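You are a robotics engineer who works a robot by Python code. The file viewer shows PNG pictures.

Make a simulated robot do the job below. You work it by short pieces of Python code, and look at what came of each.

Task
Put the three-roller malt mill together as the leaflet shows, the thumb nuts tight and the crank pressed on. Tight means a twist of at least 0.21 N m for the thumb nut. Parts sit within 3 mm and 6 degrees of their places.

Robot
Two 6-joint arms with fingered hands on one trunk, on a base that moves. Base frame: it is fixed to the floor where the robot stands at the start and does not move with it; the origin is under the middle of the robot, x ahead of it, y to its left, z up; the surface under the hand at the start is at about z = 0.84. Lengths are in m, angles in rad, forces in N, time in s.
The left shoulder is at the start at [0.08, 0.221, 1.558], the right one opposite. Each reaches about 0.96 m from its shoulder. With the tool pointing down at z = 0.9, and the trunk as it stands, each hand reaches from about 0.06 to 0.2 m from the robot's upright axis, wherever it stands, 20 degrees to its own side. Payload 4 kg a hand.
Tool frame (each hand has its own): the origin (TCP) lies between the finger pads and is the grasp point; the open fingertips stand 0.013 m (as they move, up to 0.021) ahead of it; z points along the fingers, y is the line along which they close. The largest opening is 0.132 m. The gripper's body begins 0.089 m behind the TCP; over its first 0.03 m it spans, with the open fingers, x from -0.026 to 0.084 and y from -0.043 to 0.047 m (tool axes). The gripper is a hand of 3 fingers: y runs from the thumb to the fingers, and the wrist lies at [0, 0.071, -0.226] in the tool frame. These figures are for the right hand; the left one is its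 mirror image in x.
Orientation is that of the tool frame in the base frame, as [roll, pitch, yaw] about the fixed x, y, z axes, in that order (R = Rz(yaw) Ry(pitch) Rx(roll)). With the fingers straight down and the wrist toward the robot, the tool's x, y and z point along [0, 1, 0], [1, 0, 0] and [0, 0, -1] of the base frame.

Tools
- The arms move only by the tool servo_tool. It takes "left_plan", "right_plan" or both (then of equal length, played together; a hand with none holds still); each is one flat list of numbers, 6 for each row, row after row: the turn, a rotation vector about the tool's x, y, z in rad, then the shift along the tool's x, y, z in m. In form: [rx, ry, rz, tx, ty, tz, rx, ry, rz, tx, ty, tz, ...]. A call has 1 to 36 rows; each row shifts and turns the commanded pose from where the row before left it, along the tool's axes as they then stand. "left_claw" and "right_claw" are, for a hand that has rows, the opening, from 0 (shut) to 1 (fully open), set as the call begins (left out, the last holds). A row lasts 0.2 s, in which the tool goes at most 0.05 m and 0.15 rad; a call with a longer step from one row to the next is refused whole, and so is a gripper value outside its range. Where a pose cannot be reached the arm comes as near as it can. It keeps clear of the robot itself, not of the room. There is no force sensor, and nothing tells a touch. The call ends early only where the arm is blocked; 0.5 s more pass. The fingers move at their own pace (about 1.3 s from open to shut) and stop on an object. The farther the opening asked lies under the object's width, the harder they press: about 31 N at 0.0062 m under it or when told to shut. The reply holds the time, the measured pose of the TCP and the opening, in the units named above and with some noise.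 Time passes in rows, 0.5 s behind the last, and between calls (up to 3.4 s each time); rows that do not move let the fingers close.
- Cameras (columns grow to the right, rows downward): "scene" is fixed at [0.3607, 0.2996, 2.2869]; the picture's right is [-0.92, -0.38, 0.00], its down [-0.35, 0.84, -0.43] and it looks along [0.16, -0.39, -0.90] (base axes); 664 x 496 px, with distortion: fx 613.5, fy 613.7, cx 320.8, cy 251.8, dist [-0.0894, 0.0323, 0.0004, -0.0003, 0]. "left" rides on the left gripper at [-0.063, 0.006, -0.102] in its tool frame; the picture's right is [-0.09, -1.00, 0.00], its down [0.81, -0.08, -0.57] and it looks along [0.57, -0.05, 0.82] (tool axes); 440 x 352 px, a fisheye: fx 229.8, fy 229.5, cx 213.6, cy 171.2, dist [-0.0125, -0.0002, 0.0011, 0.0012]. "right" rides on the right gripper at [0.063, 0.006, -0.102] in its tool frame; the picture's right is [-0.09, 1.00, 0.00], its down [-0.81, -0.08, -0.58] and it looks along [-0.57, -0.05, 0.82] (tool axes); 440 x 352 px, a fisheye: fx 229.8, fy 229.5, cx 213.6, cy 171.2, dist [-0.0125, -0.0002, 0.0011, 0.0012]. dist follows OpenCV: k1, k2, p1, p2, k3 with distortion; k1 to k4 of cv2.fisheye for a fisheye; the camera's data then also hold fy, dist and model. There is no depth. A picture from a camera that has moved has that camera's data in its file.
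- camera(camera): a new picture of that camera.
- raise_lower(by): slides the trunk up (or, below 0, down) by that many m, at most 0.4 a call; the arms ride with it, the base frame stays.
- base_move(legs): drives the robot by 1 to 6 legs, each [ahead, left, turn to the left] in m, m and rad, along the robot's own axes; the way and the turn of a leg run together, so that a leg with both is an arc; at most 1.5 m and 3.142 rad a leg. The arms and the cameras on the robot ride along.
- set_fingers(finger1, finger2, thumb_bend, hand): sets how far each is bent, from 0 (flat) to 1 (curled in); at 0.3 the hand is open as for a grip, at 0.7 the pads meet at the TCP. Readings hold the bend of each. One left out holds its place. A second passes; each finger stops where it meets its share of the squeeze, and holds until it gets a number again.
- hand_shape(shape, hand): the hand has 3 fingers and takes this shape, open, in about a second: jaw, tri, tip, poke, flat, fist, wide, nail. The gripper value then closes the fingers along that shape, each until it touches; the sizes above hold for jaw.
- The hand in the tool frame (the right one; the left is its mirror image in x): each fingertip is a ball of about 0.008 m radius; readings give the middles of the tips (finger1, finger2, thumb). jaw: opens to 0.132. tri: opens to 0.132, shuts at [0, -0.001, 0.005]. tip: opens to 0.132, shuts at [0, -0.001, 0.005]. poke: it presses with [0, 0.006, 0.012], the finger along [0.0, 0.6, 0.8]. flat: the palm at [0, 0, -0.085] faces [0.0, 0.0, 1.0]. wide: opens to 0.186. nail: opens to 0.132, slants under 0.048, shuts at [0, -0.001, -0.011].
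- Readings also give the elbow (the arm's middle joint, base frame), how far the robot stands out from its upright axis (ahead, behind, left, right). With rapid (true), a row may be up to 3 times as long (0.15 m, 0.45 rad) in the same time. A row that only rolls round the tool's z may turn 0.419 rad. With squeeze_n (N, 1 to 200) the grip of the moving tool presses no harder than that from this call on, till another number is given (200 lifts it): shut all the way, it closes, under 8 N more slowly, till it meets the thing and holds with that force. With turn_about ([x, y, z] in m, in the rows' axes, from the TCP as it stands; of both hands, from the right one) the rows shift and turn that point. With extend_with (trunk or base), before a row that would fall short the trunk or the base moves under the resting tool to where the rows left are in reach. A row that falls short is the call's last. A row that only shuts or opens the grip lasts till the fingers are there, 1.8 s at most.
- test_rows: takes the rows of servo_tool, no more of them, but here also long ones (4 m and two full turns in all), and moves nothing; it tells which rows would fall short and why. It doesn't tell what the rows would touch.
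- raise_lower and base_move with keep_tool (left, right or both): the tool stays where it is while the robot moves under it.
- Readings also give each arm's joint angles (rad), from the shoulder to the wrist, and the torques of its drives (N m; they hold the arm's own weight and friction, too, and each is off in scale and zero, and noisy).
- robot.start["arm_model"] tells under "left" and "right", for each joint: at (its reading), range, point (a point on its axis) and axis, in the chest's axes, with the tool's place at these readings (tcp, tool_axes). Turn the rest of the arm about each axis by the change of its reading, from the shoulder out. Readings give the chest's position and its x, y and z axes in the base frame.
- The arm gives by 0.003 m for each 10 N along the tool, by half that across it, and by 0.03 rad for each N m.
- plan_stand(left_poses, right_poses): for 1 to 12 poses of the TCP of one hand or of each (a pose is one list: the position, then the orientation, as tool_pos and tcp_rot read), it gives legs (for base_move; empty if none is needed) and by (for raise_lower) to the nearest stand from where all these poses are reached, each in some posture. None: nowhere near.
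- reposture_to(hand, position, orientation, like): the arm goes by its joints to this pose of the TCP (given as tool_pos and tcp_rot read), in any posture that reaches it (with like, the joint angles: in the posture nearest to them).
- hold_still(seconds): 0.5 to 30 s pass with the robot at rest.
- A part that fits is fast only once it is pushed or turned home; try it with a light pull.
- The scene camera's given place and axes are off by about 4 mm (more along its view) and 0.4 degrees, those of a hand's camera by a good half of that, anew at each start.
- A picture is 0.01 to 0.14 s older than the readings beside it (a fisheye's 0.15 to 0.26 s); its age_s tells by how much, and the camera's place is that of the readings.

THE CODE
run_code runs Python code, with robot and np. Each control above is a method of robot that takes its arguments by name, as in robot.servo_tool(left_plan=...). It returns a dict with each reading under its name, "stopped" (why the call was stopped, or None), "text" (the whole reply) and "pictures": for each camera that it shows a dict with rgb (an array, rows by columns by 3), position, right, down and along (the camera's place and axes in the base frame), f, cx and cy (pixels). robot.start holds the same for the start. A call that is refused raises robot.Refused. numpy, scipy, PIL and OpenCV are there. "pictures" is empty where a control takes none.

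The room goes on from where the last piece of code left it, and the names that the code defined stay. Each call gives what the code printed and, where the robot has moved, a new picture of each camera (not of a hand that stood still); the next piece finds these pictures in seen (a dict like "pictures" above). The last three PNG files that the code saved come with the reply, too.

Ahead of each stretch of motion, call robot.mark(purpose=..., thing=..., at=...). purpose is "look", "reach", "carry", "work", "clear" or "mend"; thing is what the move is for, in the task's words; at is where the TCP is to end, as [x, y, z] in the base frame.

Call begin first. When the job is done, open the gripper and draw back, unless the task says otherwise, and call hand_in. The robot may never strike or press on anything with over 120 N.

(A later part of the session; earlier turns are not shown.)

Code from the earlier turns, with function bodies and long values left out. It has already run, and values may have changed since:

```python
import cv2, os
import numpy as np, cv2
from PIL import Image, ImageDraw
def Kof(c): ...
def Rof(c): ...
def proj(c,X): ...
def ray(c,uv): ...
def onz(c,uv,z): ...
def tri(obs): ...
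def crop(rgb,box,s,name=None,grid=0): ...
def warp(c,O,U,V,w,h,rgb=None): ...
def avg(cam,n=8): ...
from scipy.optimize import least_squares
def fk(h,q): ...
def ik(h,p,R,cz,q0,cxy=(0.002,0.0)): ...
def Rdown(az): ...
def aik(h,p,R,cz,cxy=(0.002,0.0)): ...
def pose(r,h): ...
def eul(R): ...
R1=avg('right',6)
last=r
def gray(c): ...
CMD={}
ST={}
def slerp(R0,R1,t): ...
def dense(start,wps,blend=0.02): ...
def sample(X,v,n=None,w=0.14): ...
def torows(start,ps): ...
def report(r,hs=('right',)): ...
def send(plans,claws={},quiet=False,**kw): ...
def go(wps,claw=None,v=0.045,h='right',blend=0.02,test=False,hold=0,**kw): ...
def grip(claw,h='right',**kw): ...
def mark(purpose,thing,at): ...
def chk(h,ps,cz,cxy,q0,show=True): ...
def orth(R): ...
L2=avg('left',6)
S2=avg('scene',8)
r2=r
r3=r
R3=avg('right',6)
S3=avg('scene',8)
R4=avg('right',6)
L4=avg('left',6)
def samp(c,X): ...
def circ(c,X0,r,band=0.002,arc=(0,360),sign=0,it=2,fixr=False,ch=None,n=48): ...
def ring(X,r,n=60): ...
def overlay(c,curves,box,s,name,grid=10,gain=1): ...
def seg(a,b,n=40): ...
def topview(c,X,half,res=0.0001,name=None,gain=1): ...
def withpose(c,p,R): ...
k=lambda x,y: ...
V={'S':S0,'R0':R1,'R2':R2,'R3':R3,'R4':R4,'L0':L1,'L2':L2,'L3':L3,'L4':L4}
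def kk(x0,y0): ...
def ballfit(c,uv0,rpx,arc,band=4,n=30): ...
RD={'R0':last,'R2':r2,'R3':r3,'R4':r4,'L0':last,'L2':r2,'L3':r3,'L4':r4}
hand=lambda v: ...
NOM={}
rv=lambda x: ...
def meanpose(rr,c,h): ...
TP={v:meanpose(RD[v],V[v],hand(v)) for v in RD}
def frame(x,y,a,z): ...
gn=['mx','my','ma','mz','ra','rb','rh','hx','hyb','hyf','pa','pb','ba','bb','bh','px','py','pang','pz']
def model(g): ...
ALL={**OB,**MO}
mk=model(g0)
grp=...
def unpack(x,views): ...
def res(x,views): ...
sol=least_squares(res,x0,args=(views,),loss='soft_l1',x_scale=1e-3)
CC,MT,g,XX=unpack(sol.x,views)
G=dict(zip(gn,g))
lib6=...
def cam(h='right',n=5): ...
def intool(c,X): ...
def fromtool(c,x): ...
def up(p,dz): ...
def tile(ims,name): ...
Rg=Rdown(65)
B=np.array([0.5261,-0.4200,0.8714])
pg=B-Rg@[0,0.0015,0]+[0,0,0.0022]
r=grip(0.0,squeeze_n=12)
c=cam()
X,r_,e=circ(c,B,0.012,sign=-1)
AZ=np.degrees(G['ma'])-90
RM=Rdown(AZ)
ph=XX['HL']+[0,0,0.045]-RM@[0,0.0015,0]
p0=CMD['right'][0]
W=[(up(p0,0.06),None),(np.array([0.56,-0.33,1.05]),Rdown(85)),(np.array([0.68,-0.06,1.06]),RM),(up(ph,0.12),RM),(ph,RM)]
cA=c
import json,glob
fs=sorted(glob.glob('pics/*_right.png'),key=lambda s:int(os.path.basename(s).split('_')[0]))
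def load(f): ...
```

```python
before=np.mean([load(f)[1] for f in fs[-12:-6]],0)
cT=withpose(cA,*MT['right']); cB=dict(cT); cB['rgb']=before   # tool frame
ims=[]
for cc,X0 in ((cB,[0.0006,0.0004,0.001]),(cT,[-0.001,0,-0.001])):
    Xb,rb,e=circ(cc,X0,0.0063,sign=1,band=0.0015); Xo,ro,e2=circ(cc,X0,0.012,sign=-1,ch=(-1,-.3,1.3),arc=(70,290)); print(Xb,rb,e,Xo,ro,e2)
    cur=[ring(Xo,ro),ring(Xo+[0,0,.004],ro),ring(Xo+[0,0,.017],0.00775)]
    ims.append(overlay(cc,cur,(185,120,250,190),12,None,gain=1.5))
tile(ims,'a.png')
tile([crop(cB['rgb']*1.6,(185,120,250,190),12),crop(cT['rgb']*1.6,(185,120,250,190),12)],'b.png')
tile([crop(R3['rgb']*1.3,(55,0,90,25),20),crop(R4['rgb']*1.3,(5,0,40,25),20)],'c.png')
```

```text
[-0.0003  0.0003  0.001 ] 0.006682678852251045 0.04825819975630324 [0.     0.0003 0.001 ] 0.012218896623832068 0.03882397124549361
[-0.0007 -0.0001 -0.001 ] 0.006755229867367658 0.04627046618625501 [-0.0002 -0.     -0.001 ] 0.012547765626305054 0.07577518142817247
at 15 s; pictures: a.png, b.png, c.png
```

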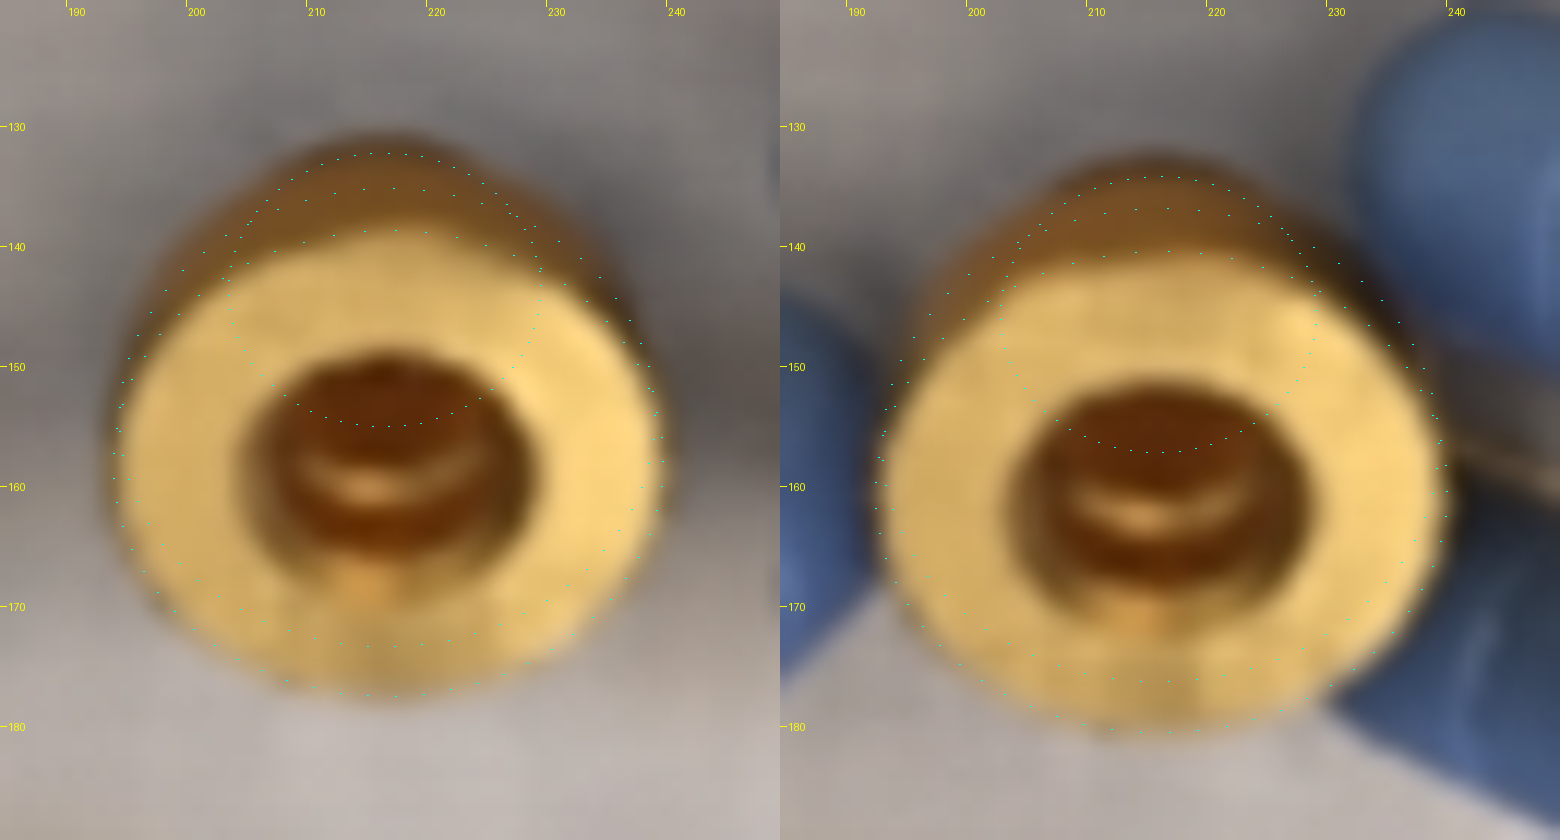

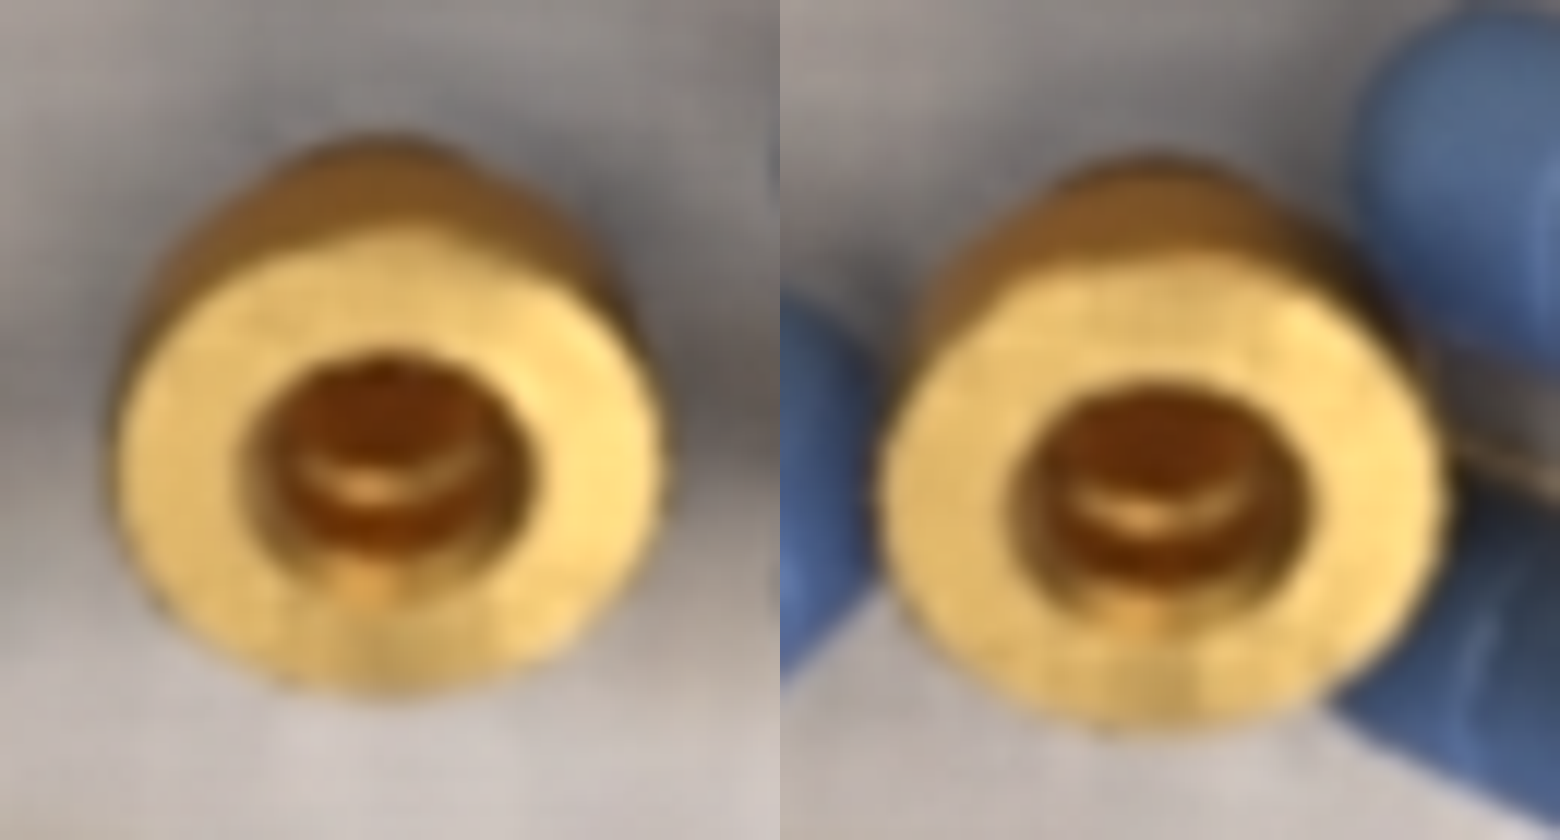

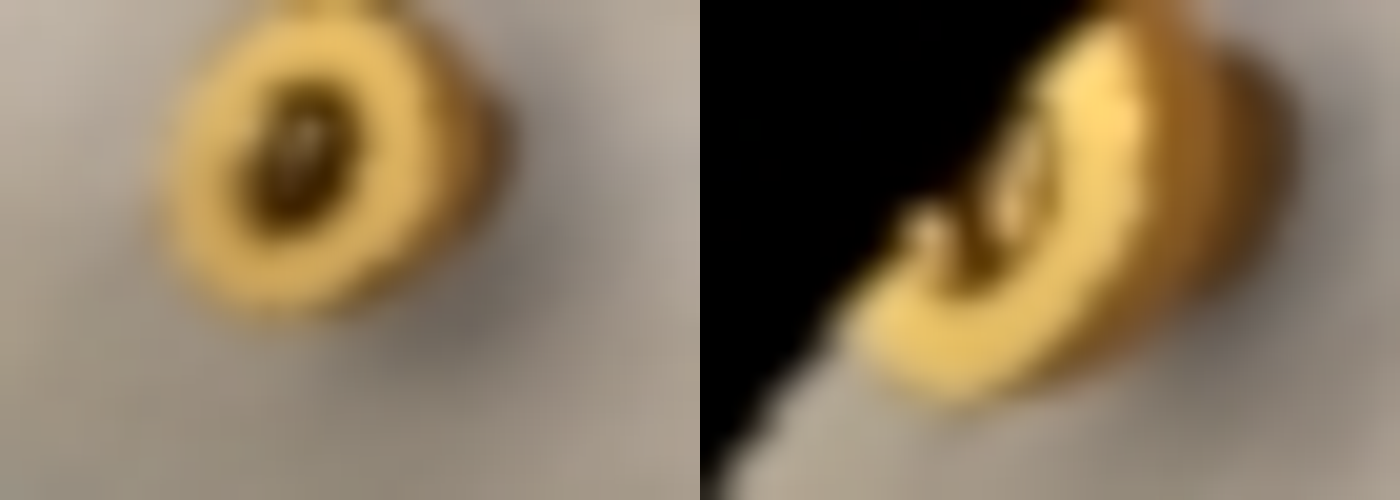

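```python
r=robot.hold_still(seconds=0.5); ST['r']=r; print(r['right_fingertips'],r['right_bend'],r['right_grip_width'],r['right_tool_pos'])
c=cam(); cT2=withpose(c,*MT['right'])
def ballcurve(c,X,rad=0.008):
    d=np.array(X)-c['position']; d/=np.linalg.norm(d); a=np.cross(d,[0,1,0.]); a/=np.linalg.norm(a); b=np.cross(d,a); t=np.linspace(0,2*np.pi,70)
    return np.array(X)+rad*(np.outer(np.cos(t),a)+np.outer(np.sin(t),b))
tile([overlay(cB,[ballcurve(cB,t) for t in [[0.0123,0.0265,0.0045],[-0.0124,0.0269,0.0047],[0.0003,-0.0289,0.0042]]],(140,105,290,205),5,None,gain=1.6),overlay(cT2,[ballcurve(cT2,t) for t in r['right_fingertips']],(140,105,290,205),5,None,gain=1.6)],'a.png')
```

```text
[[0.0117, 0.0117, 0.0046], [-0.0118, 0.0103, 0.0037], [-0.0004, -0.0118, 0.0034]] [0.68, 0.7, 0.67] 0.0116 [0.5273, -0.4205, 0.8705]
at 15 s; pictures: scene, a.png
```

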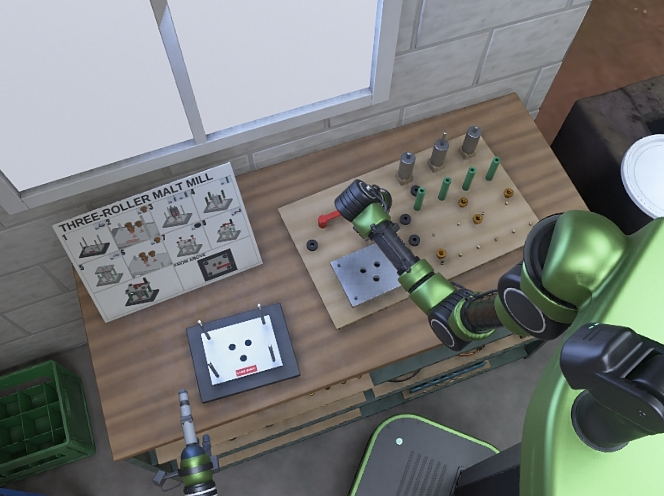

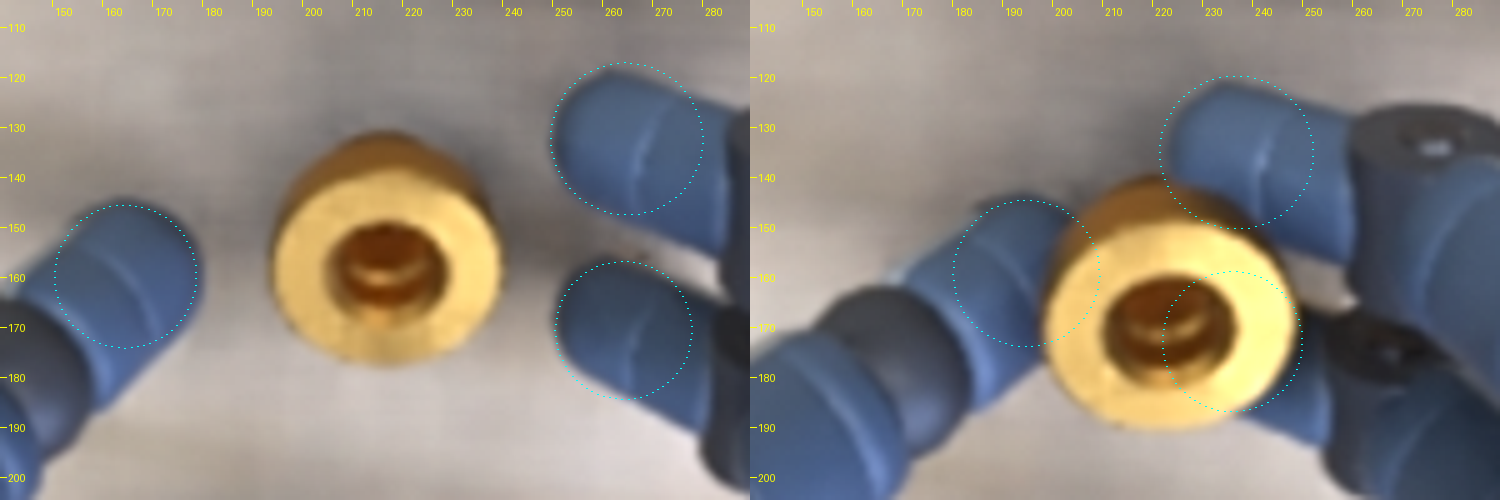

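```python
for z in (-0.007,-0.010):
    Xo,ro,e2=circ(cT2,[0,0.003,z],0.012,ch=(-1,-.3,1.3),arc=(70,290),it=3); Xb,rb,e=circ(cT2,Xo,0.0065,sign=1,band=0.0015); print(Xo,ro,e2,Xb,rb)
p0=CMD['right'][0]
mark('mend','bush',up(p0,-0.003))
r=go([(up(p0,-0.003),None)],claw=0.16,v=0.002,hold=2)
r=go([(up(p0,-0.003),None)],claw=0.30,hold=1)
c=cam(); cT=withpose(c,*MT['right']); print(c['tips'])
Xo,ro,e2=circ(cT,[0,0.001,-0.002],0.012,ch=(-1,-.3,1.3),arc=(70,290),it=3); print(Xo,ro,e2)
overlay(cT,[ring(Xo,ro)]+[ballcurve(cT,t) for t in r['right_fingertips']],(140,105,290,205),7,'a.png',gain=1.6)
```

```text
[-0.0023  0.0033 -0.007 ] 0.012866524518410338 0.0461065072239052 [-0.0025  0.0034 -0.007 ] 0.006969458232753955
[-0.0002  0.0033 -0.01  ] 0.012462306896965182 0.044596951441721336 [-0.0004  0.0035 -0.01  ] 0.006751457791697703
t17.7 right [ 0.5278 -0.4192  0.8698] err mm [1.3 1.7 1.2] rot [ 0.002 -0.006  0.003] w 0.021 q [0.525, 0.157, 0.0, 1.559, -0.689, -1.621, -1.733] stopped None
t19.2 right [ 0.529  -0.4196  0.8697] err mm [2.5 1.3 1.1] rot [ 0.002 -0.006  0.003] w 0.0354 q [0.524, 0.157, 0.0, 1.559, -0.689, -1.62, -1.731] stopped None
[[ 0.0123  0.0229  0.0038]
 [-0.0131  0.0224  0.0037]
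 [-0.0001 -0.023   0.0012]]
[-0.0017  0.0048 -0.002 ] 0.012575005561762644 0.0447078775932178
at 19 s; pictures: scene, right, a.png
```

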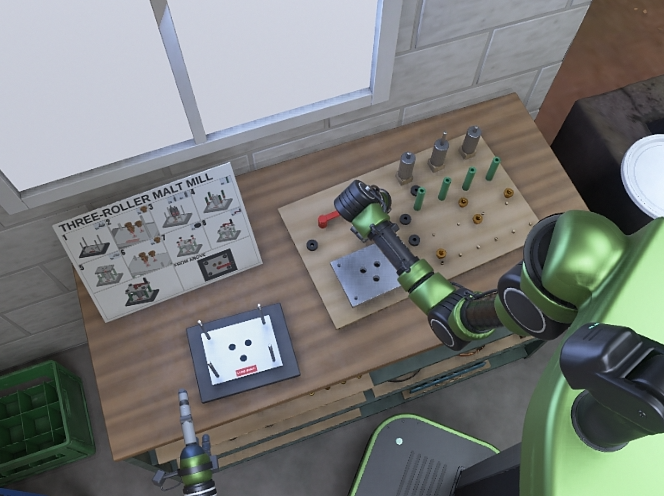

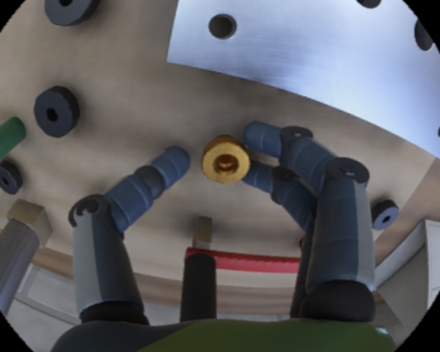

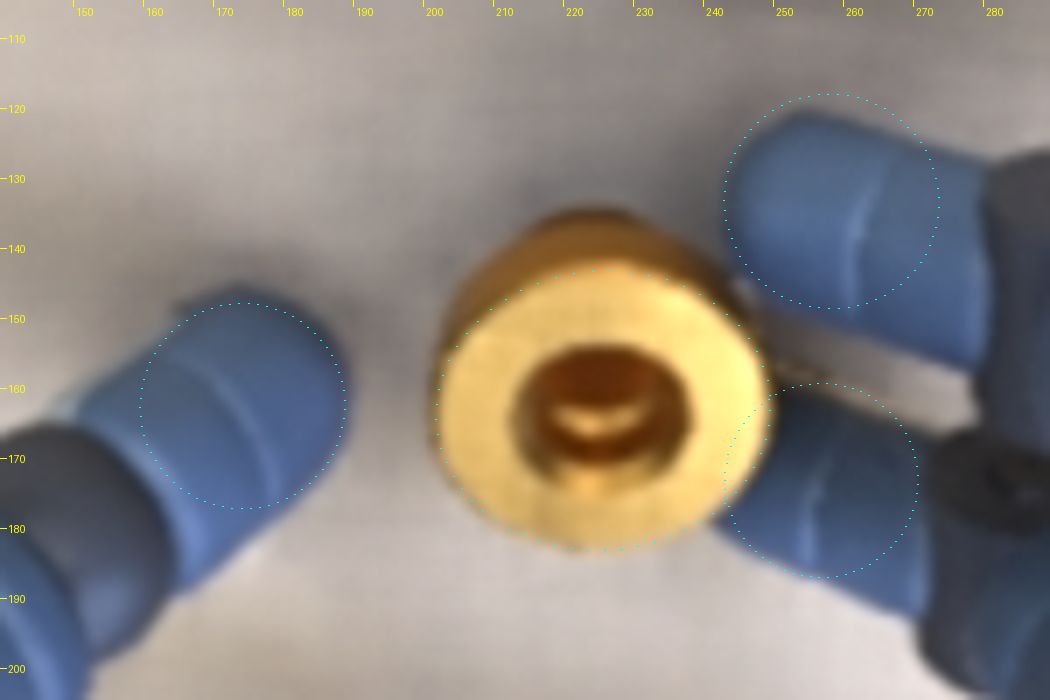

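```python
c6=c; r6=r
cR0=withpose(R1,*MT['right'])
a=overlay(cR0,[ballcurve(cR0,t) for t in last['right_fingertips']],(70,140,130,200),10,None,gain=1.5)
b=overlay(cR0,[ballcurve(cR0,t) for t in last['right_fingertips']],(310,105,380,185),10,None,gain=1.5)
tile([a,b],'a.png')
overlay(c6,[XX[n] for n in ('nut2','nut3','nut4','pBR','cBR','hR','hL','pBL','cBL','bush2')]+[seg(XX['cBR'],XX['cBL'])],(0,0,440,260),3.5,'b.png',20)
print(c6['tp'][0])
```

```text
[ 0.5285 -0.4195  0.87  ]
at 19 s; pictures: a.png, b.png
```

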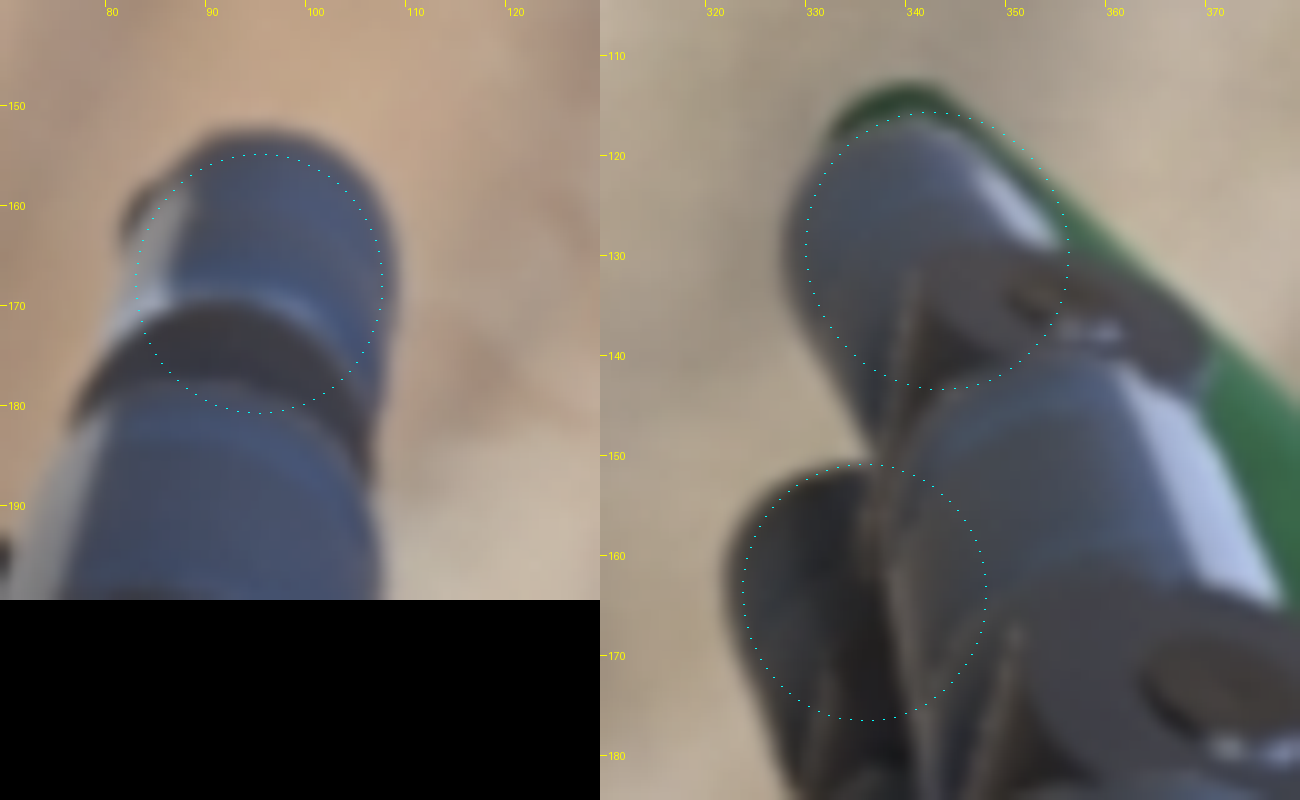

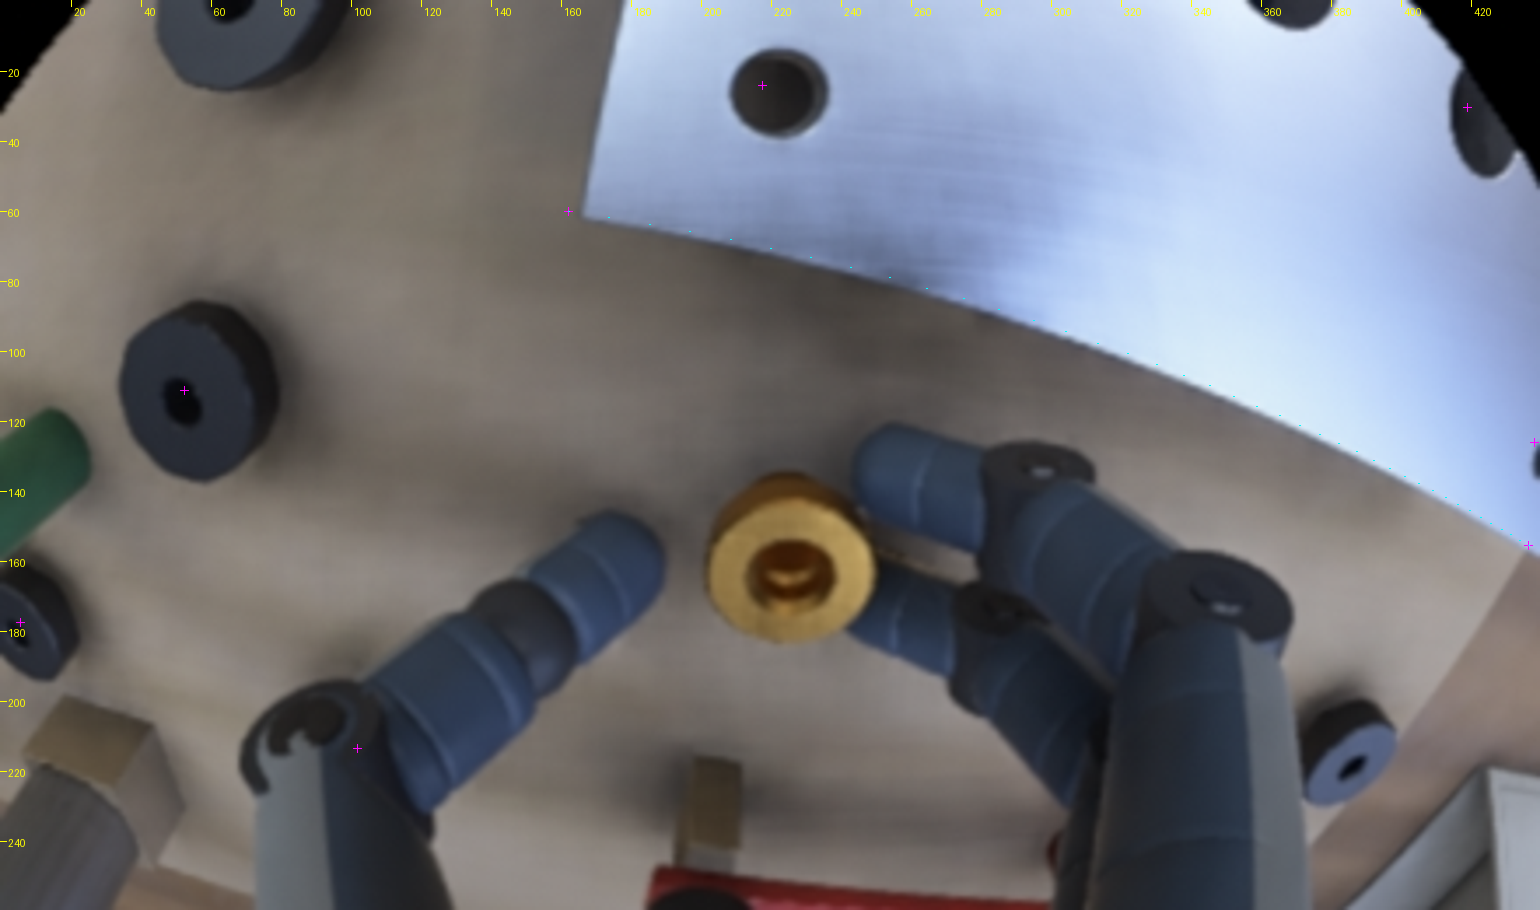

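```python
raw6=withpose(c6,c6['tp'][0]+c6['tp'][1]@NOM['right'][0],c6['tp'][1]@NOM['right'][1])
V['R6']=raw6; RD['R6']=r6; TP['R6']=c6['tp']
ALL['nut2']['R6']=k(182,402); ALL['pBR']['R6']=k(779,93); ALL['cBR']['R6']=k(582,217); ALL['hL']['R6']=k(1484,116); ALL['nut4']['R6']=k(15,633)
ALL['nut1']={'S':(311.5,244.2),'R6':k(1352,767)}; grp['nut'].append('nut1')
ALL['bush1b']={'R6':tuple(proj(cT,Xo))}; grp['bush'].append('bush1b')
ALL['trayFL'].pop('S')
free=[n for n in ALL if n not in mk]; XX['nut1']=onz(CC['S'],(311.5,244.2),0.8663); XX['bush1b']=XX['bush1']
views=list(RD)
res0=res
def res(x,views):
    o=res0(x,views); C,mt,g,X=unpack(x,views); j=views.index('R6')
    zt=TP['R6'][0][2]+x[22+6*j+2]
    return np.r_[o,(zt-0.0035-0.008-X['trayBL'][2])/0.0007]
x0=np.r_[sol.x[:22+6*8],np.zeros(6),g,np.concatenate([XX[n] for n in free])]
for fn in (res0,res):
    s2=least_squares(fn,x0,args=(views,),loss='soft_l1',x_scale=1e-3)
    C2,MT2,g2,X2=unpack(s2.x,views); x=s2.x
    print('cost',s2.cost); print(x[:22]); print(x[22:22+6*len(views)].reshape(-1,6)[:,:3].T); print({a:round(float(b),4) for a,b in zip(gn,g2)})
    print({n:X2[n].round(4).tolist() for n in ('bush1','bush1b','nut2','trayBL','s1','r1')}, {n:(proj(C2['R6'],X2[n])-ALL[n]['R6']).round(1).tolist() for n in ALL if 'R6' in ALL[n]})
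    R=Rof(C2['R6'])@MT2['right'][1].T; p=C2['R6']['position']-R@MT2['right'][0]; print('tool',p,'bush in tool',R.T@(X2['bush1b']-p), circ(C2['R6'],X2['bush1b'],0.012,ch=(-1,-.3,1.3))[1])
```

```text
cost 73.40416264017284
[ 0.0001  0.0035 -0.0025  0.003  -0.005  -0.0051  0.002  -0.0015 -0.0006  0.0024  0.0013 -0.0026  0.0001 -0.0002 -0.0014  0.001   0.0043 -0.0001
 -0.0003 -0.0008  0.0004  0.0084]
[[-0.0003  0.0011  0.0022 -0.0005 -0.     -0.0004 -0.0001  0.0004 -0.0008]
 [-0.0002  0.0007  0.0007 -0.0004 -0.0002 -0.0003  0.0007 -0.0002 -0.0005]
 [ 0.     -0.0008  0.0005  0.0014  0.0001 -0.0003 -0.0003  0.0014 -0.0016]]
{'mx': 0.7, 'my': -0.0012, 'ma': 3.8178, 'mz': 0.8728, 'ra': 0.0681, 'rb': 0.0481, 'rh': 0.1241, 'hx': 0.0195, 'hyb': 0.0109, 'hyf': -0.0231, 'pa': 0.0849, 'pb': 0.0651, 'ba': 0.1185, 'bb': 0.0935, 'bh': -0.0154, 'px': 0.4814, 'py': -0.3026, 'pang': 3.9633, 'pz': 0.8872}
{'bush1': [0.5262, -0.4194, 0.8721], 'bush1b': [0.5302, -0.4159, 0.8721], 'nut2': [0.4536, -0.4836, 0.8683], 'trayBL': [0.7784, -0.3916, 0.8542], 's1': [0.4366, -0.5339, 0.9434], 'r1': [0.4992, -0.605, 0.9775]} {'nut2': [-0.1, -0.2], 'nut4': [0.4, -0.0], 'pBR': [0.1, -0.3], 'hL': [-0.1, 0.2], 'cBR': [-0.2, 0.3], 'nut1': [-0.0, -0.2], 'bush1b': [-0.0, -0.0]}
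tool [ 0.5277 -0.4201  0.8684] bush in tool [-0.0006  0.0048 -0.0036] 0.012392266991278069
cost 74.7645335782287
[-0.0003  0.0039 -0.0023  0.0027 -0.0051 -0.0051  0.0025 -0.0015 -0.0018  0.002   0.0011 -0.0027  0.0001 -0.0002 -0.0018  0.0014  0.0045 -0.0003
 -0.0005 -0.0008  0.0002  0.0082]
[[-0.0004  0.0014  0.0023 -0.0005 -0.0002 -0.0003 -0.0001  0.0004 -0.0007]
 [-0.0002  0.0008  0.0008 -0.0003 -0.0002 -0.0002  0.0007 -0.0003 -0.0005]
 [-0.0001 -0.0009  0.0004  0.0013  0.0002 -0.0003 -0.0002  0.0016 -0.0018]]
{'mx': 0.6997, 'my': -0.0012, 'ma': 3.8177, 'mz': 0.8732, 'ra': 0.0681, 'rb': 0.0481, 'rh': 0.1241, 'hx': 0.0195, 'hyb': 0.0109, 'hyf': -0.0231, 'pa': 0.0849, 'pb': 0.0651, 'ba': 0.1186, 'bb': 0.0935, 'bh': -0.0154, 'px': 0.4811, 'py': -0.3023, 'pang': 3.9634, 'pz': 0.8883}
{'bush1': [0.5259, -0.4191, 0.8732], 'bush1b': [0.5298, -0.4156, 0.8733], 'nut2': [0.4533, -0.4833, 0.8694], 'trayBL': [0.7776, -0.3912, 0.8561], 's1': [0.4363, -0.5335, 0.9445], 'r1': [0.4988, -0.6047, 0.9785]} {'nut2': [-0.1, -0.2], 'nut4': [0.3, -0.0], 'pBR': [0.1, -0.4], 'hL': [0.0, 0.2], 'cBR': [-0.3, 0.3], 'nut1': [-0.0, -0.2], 'bush1b': [-0.0, -0.0]}
tool [ 0.5278 -0.42    0.8682] bush in tool [ 0.      0.0049 -0.005 ] 0.01237259452719421
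at 19 s; pictures: none, as the robot has not moved
```

```python
sol=s2; CC,MT,g,XX=C2,MT2,g2,X2; G=dict(zip(gn,g))
AZ=np.degrees(G['ma'])-90; RM=Rdown(AZ)
p0,R0_=CMD['right']; pg=p0+R0_@[0,0.0034,0]+[0,0,0.0068]
mark('mend','bush',pg)
r=go([(pg,None)],v=0.01)
r=grip(0.0,squeeze_n=7); print(r['right_fingertips'])
r=robot.hold_still(seconds=0.6); ST['r']=r; print(r['right_fingertips'],r['right_grip_width'])
def bushfit(c,X0=(0,0.0015,0.0015),rad=0.01235):
    cT=withpose(c,*MT['right']); X=np.array(X0,float)
    for i in range(3):
        X,ro,e=circ(cT,X,rad,ch=(-1,-.3,1.3),arc=(60,300),it=2); X0_=X.copy(); X=cT['position']+(X-cT['position'])*rad/ro
    return X,e,cT
c=cam(); X,e,cT=bushfit(c); print(X,e)
overlay(cT,[ring(X,0.01235)]+[ballcurve(cT,t) for t in r['right_fingertips']],(140,105,290,205),7,'a.png',gain=1.6)
```

```text
t20.3 right [ 0.5301 -0.418   0.8761] err mm [ 2.2 -0.2  0.7] rot [ 0.003 -0.004  0.003] w 0.0383 q [0.518, 0.157, 0.0, 1.578, -0.691, -1.637, -1.738] stopped None
t21.8 right [ 0.5303 -0.4182  0.8761] err mm [ 2.4 -0.4  0.7] rot [ 0.002 -0.006  0.003] w 0.0146 q [0.518, 0.157, 0.0, 1.576, -0.691, -1.637, -1.738] stopped None
[[0.0116, 0.0185, 0.0067], [-0.012, 0.0165, 0.0061], [0.0004, -0.0155, 0.0032]]
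[[0.0118, 0.0172, 0.006], [-0.0119, 0.0162, 0.005], [0.0004, -0.0155, 0.0032]] 0.0145
[0.0007 0.002  0.0002] 0.04714901087614905
at 22 s; pictures: scene, right, a.png
```

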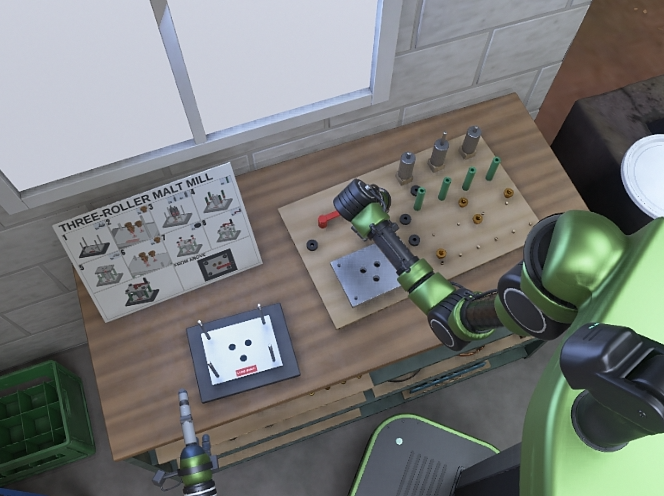

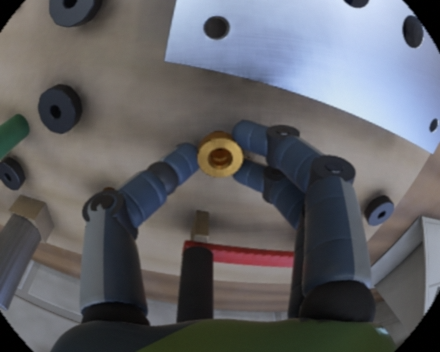

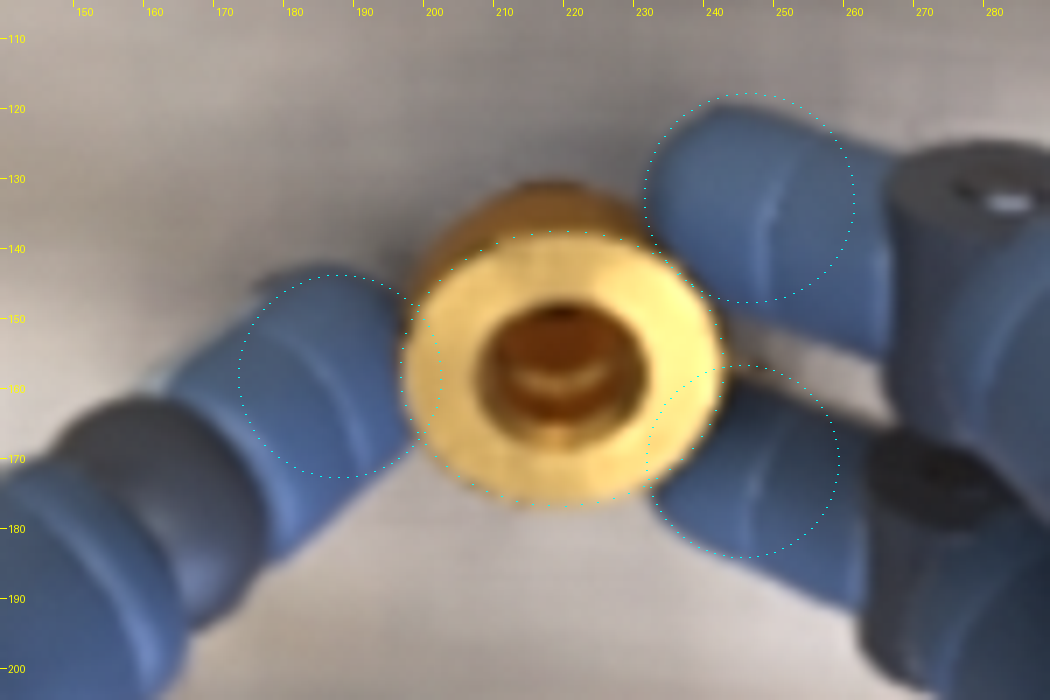

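```python
def handcurves(p,R,sx=-1):
    T=lambda v:p+R@(np.array(v)*[sx,1,1])
    out=[]
    for z in (-0.089,-0.119):
        q=[T((-0.026,-0.043,z)),T((0.084,-0.043,z)),T((0.084,0.047,z)),T((-0.026,0.047,z))]
        out+=[seg(q[i],q[(i+1)%4]) for i in range(4)]
    return out+[T((0.063,0.006,-0.102)),T((0,0,0)),T((0,0.071,-0.226))]
cs=dict(CC['S'])
ims=[]
for S_,rr,b in ((S2,r2,(195,345,305,496)),(S3,r3,(125,365,235,496))):
    cs['rgb']=S_['rgb']; ims.append(overlay(cs,handcurves(*pose(rr,'left')),b,6,None,gain=1.3))
tile(ims,'a.png')
tile([crop(L2['rgb']*1.8,(230,215,330,315),7),crop(L4['rgb']*1.8,(230,215,330,315),7)],'b.png')
```

```text
at 22 s; pictures: a.png, b.png
```

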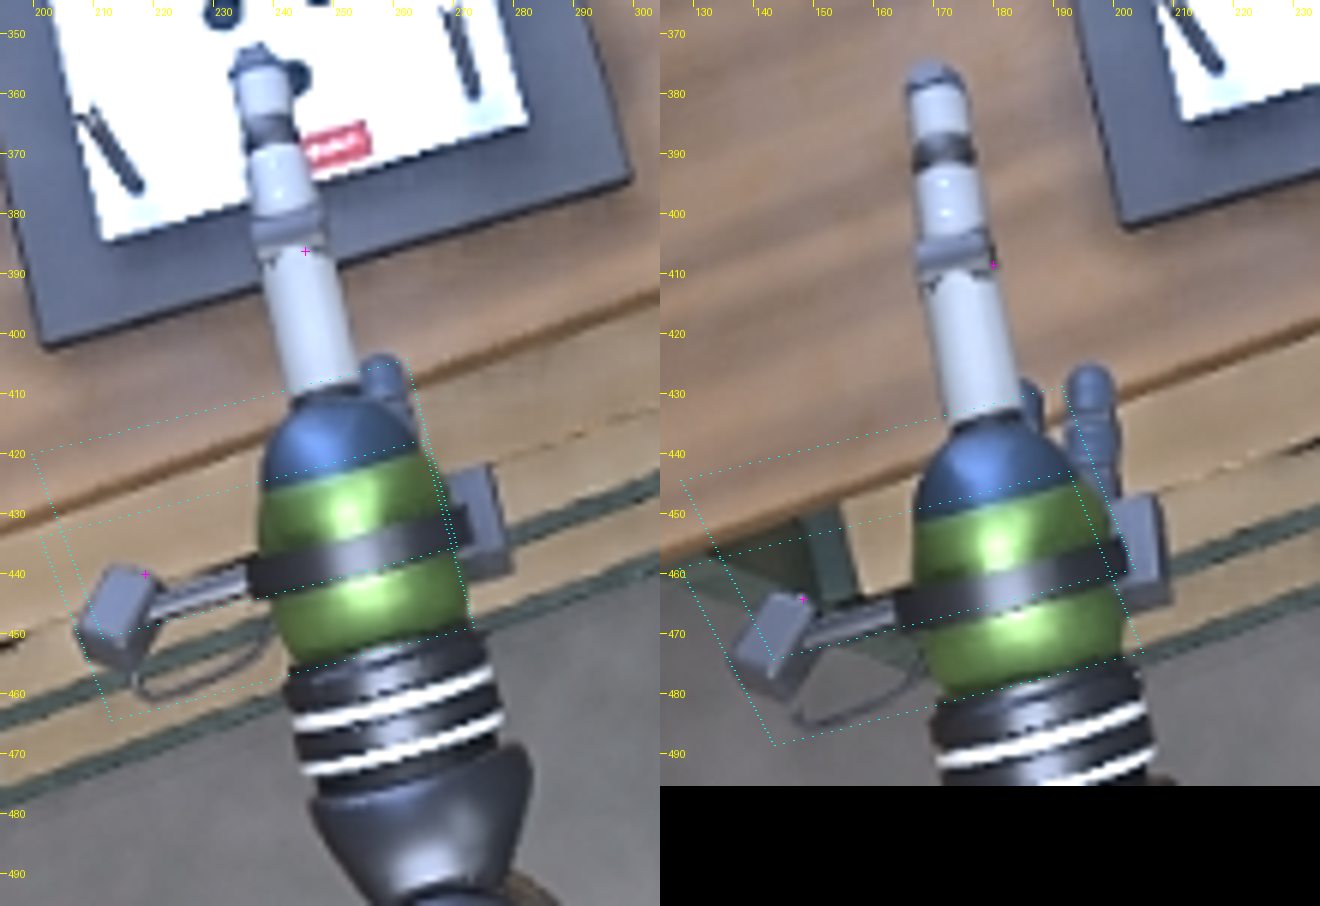

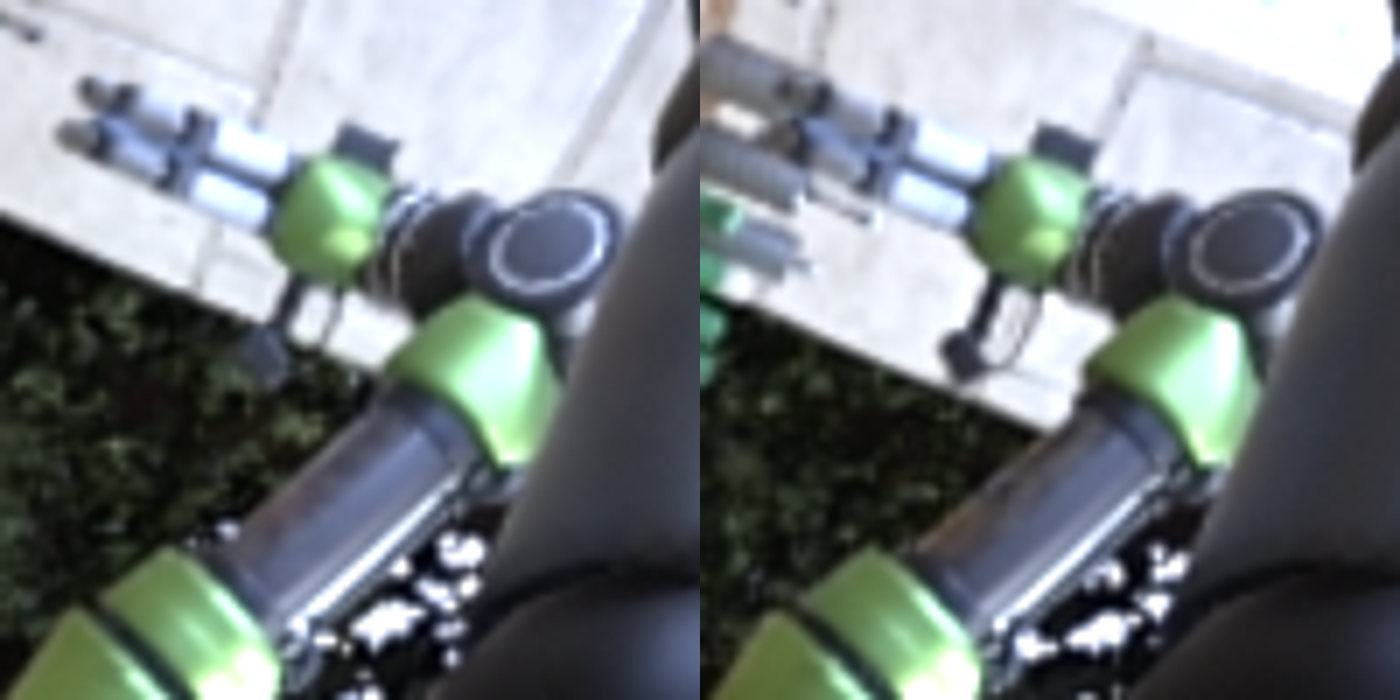

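```python
def RT(th): return Rdown(np.degrees(G['ma'])+th)
Rh=RT(-92); bt=np.array([0.0003,0.002,0])
ph=up(XX['HR'],0.036)-Rh@bt
p0=CMD['right'][0]
W=[(up(p0,0.06),None),(np.array([0.575,-0.30,1.035]),Rdown(88)),(up(ph,0.135),Rh),(ph,Rh)]
mark('carry','bush',ph)
r=go(W,hold=1,blend=0.025)
print(r['right_fingertips'],r['right_grip_width'])
c=cam(); X,e,cT=bushfit(c); print(X,e)
overlay(c,[ring(XX[n],0.008) for n in ('HR','HL','HF')]+[ring(XX[n],0.004) for n in ('FFL','FBL','FFR','FBR')]+[ring(fromtool(c,X),0.01235)],(60,0,380,240),4.5,'a.png',20,gain=1.1)
```

```text
t27.1 right [ 0.6946 -0.0216  0.9095] err mm [1.8 1.7 0.3] rot [ 0.004 -0.004  0.001] w 0.015 q [-0.344, 0.335, 0.0, 1.435, -0.66, -1.529, -1.925] stopped None
[[0.0118, 0.0172, 0.006], [-0.0119, 0.0162, 0.005], [0.0004, -0.0155, 0.0032]] 0.015
[-0.0003  0.0018  0.0012] 0.062373638065984935
at 27 s; pictures: scene, right, a.png
```

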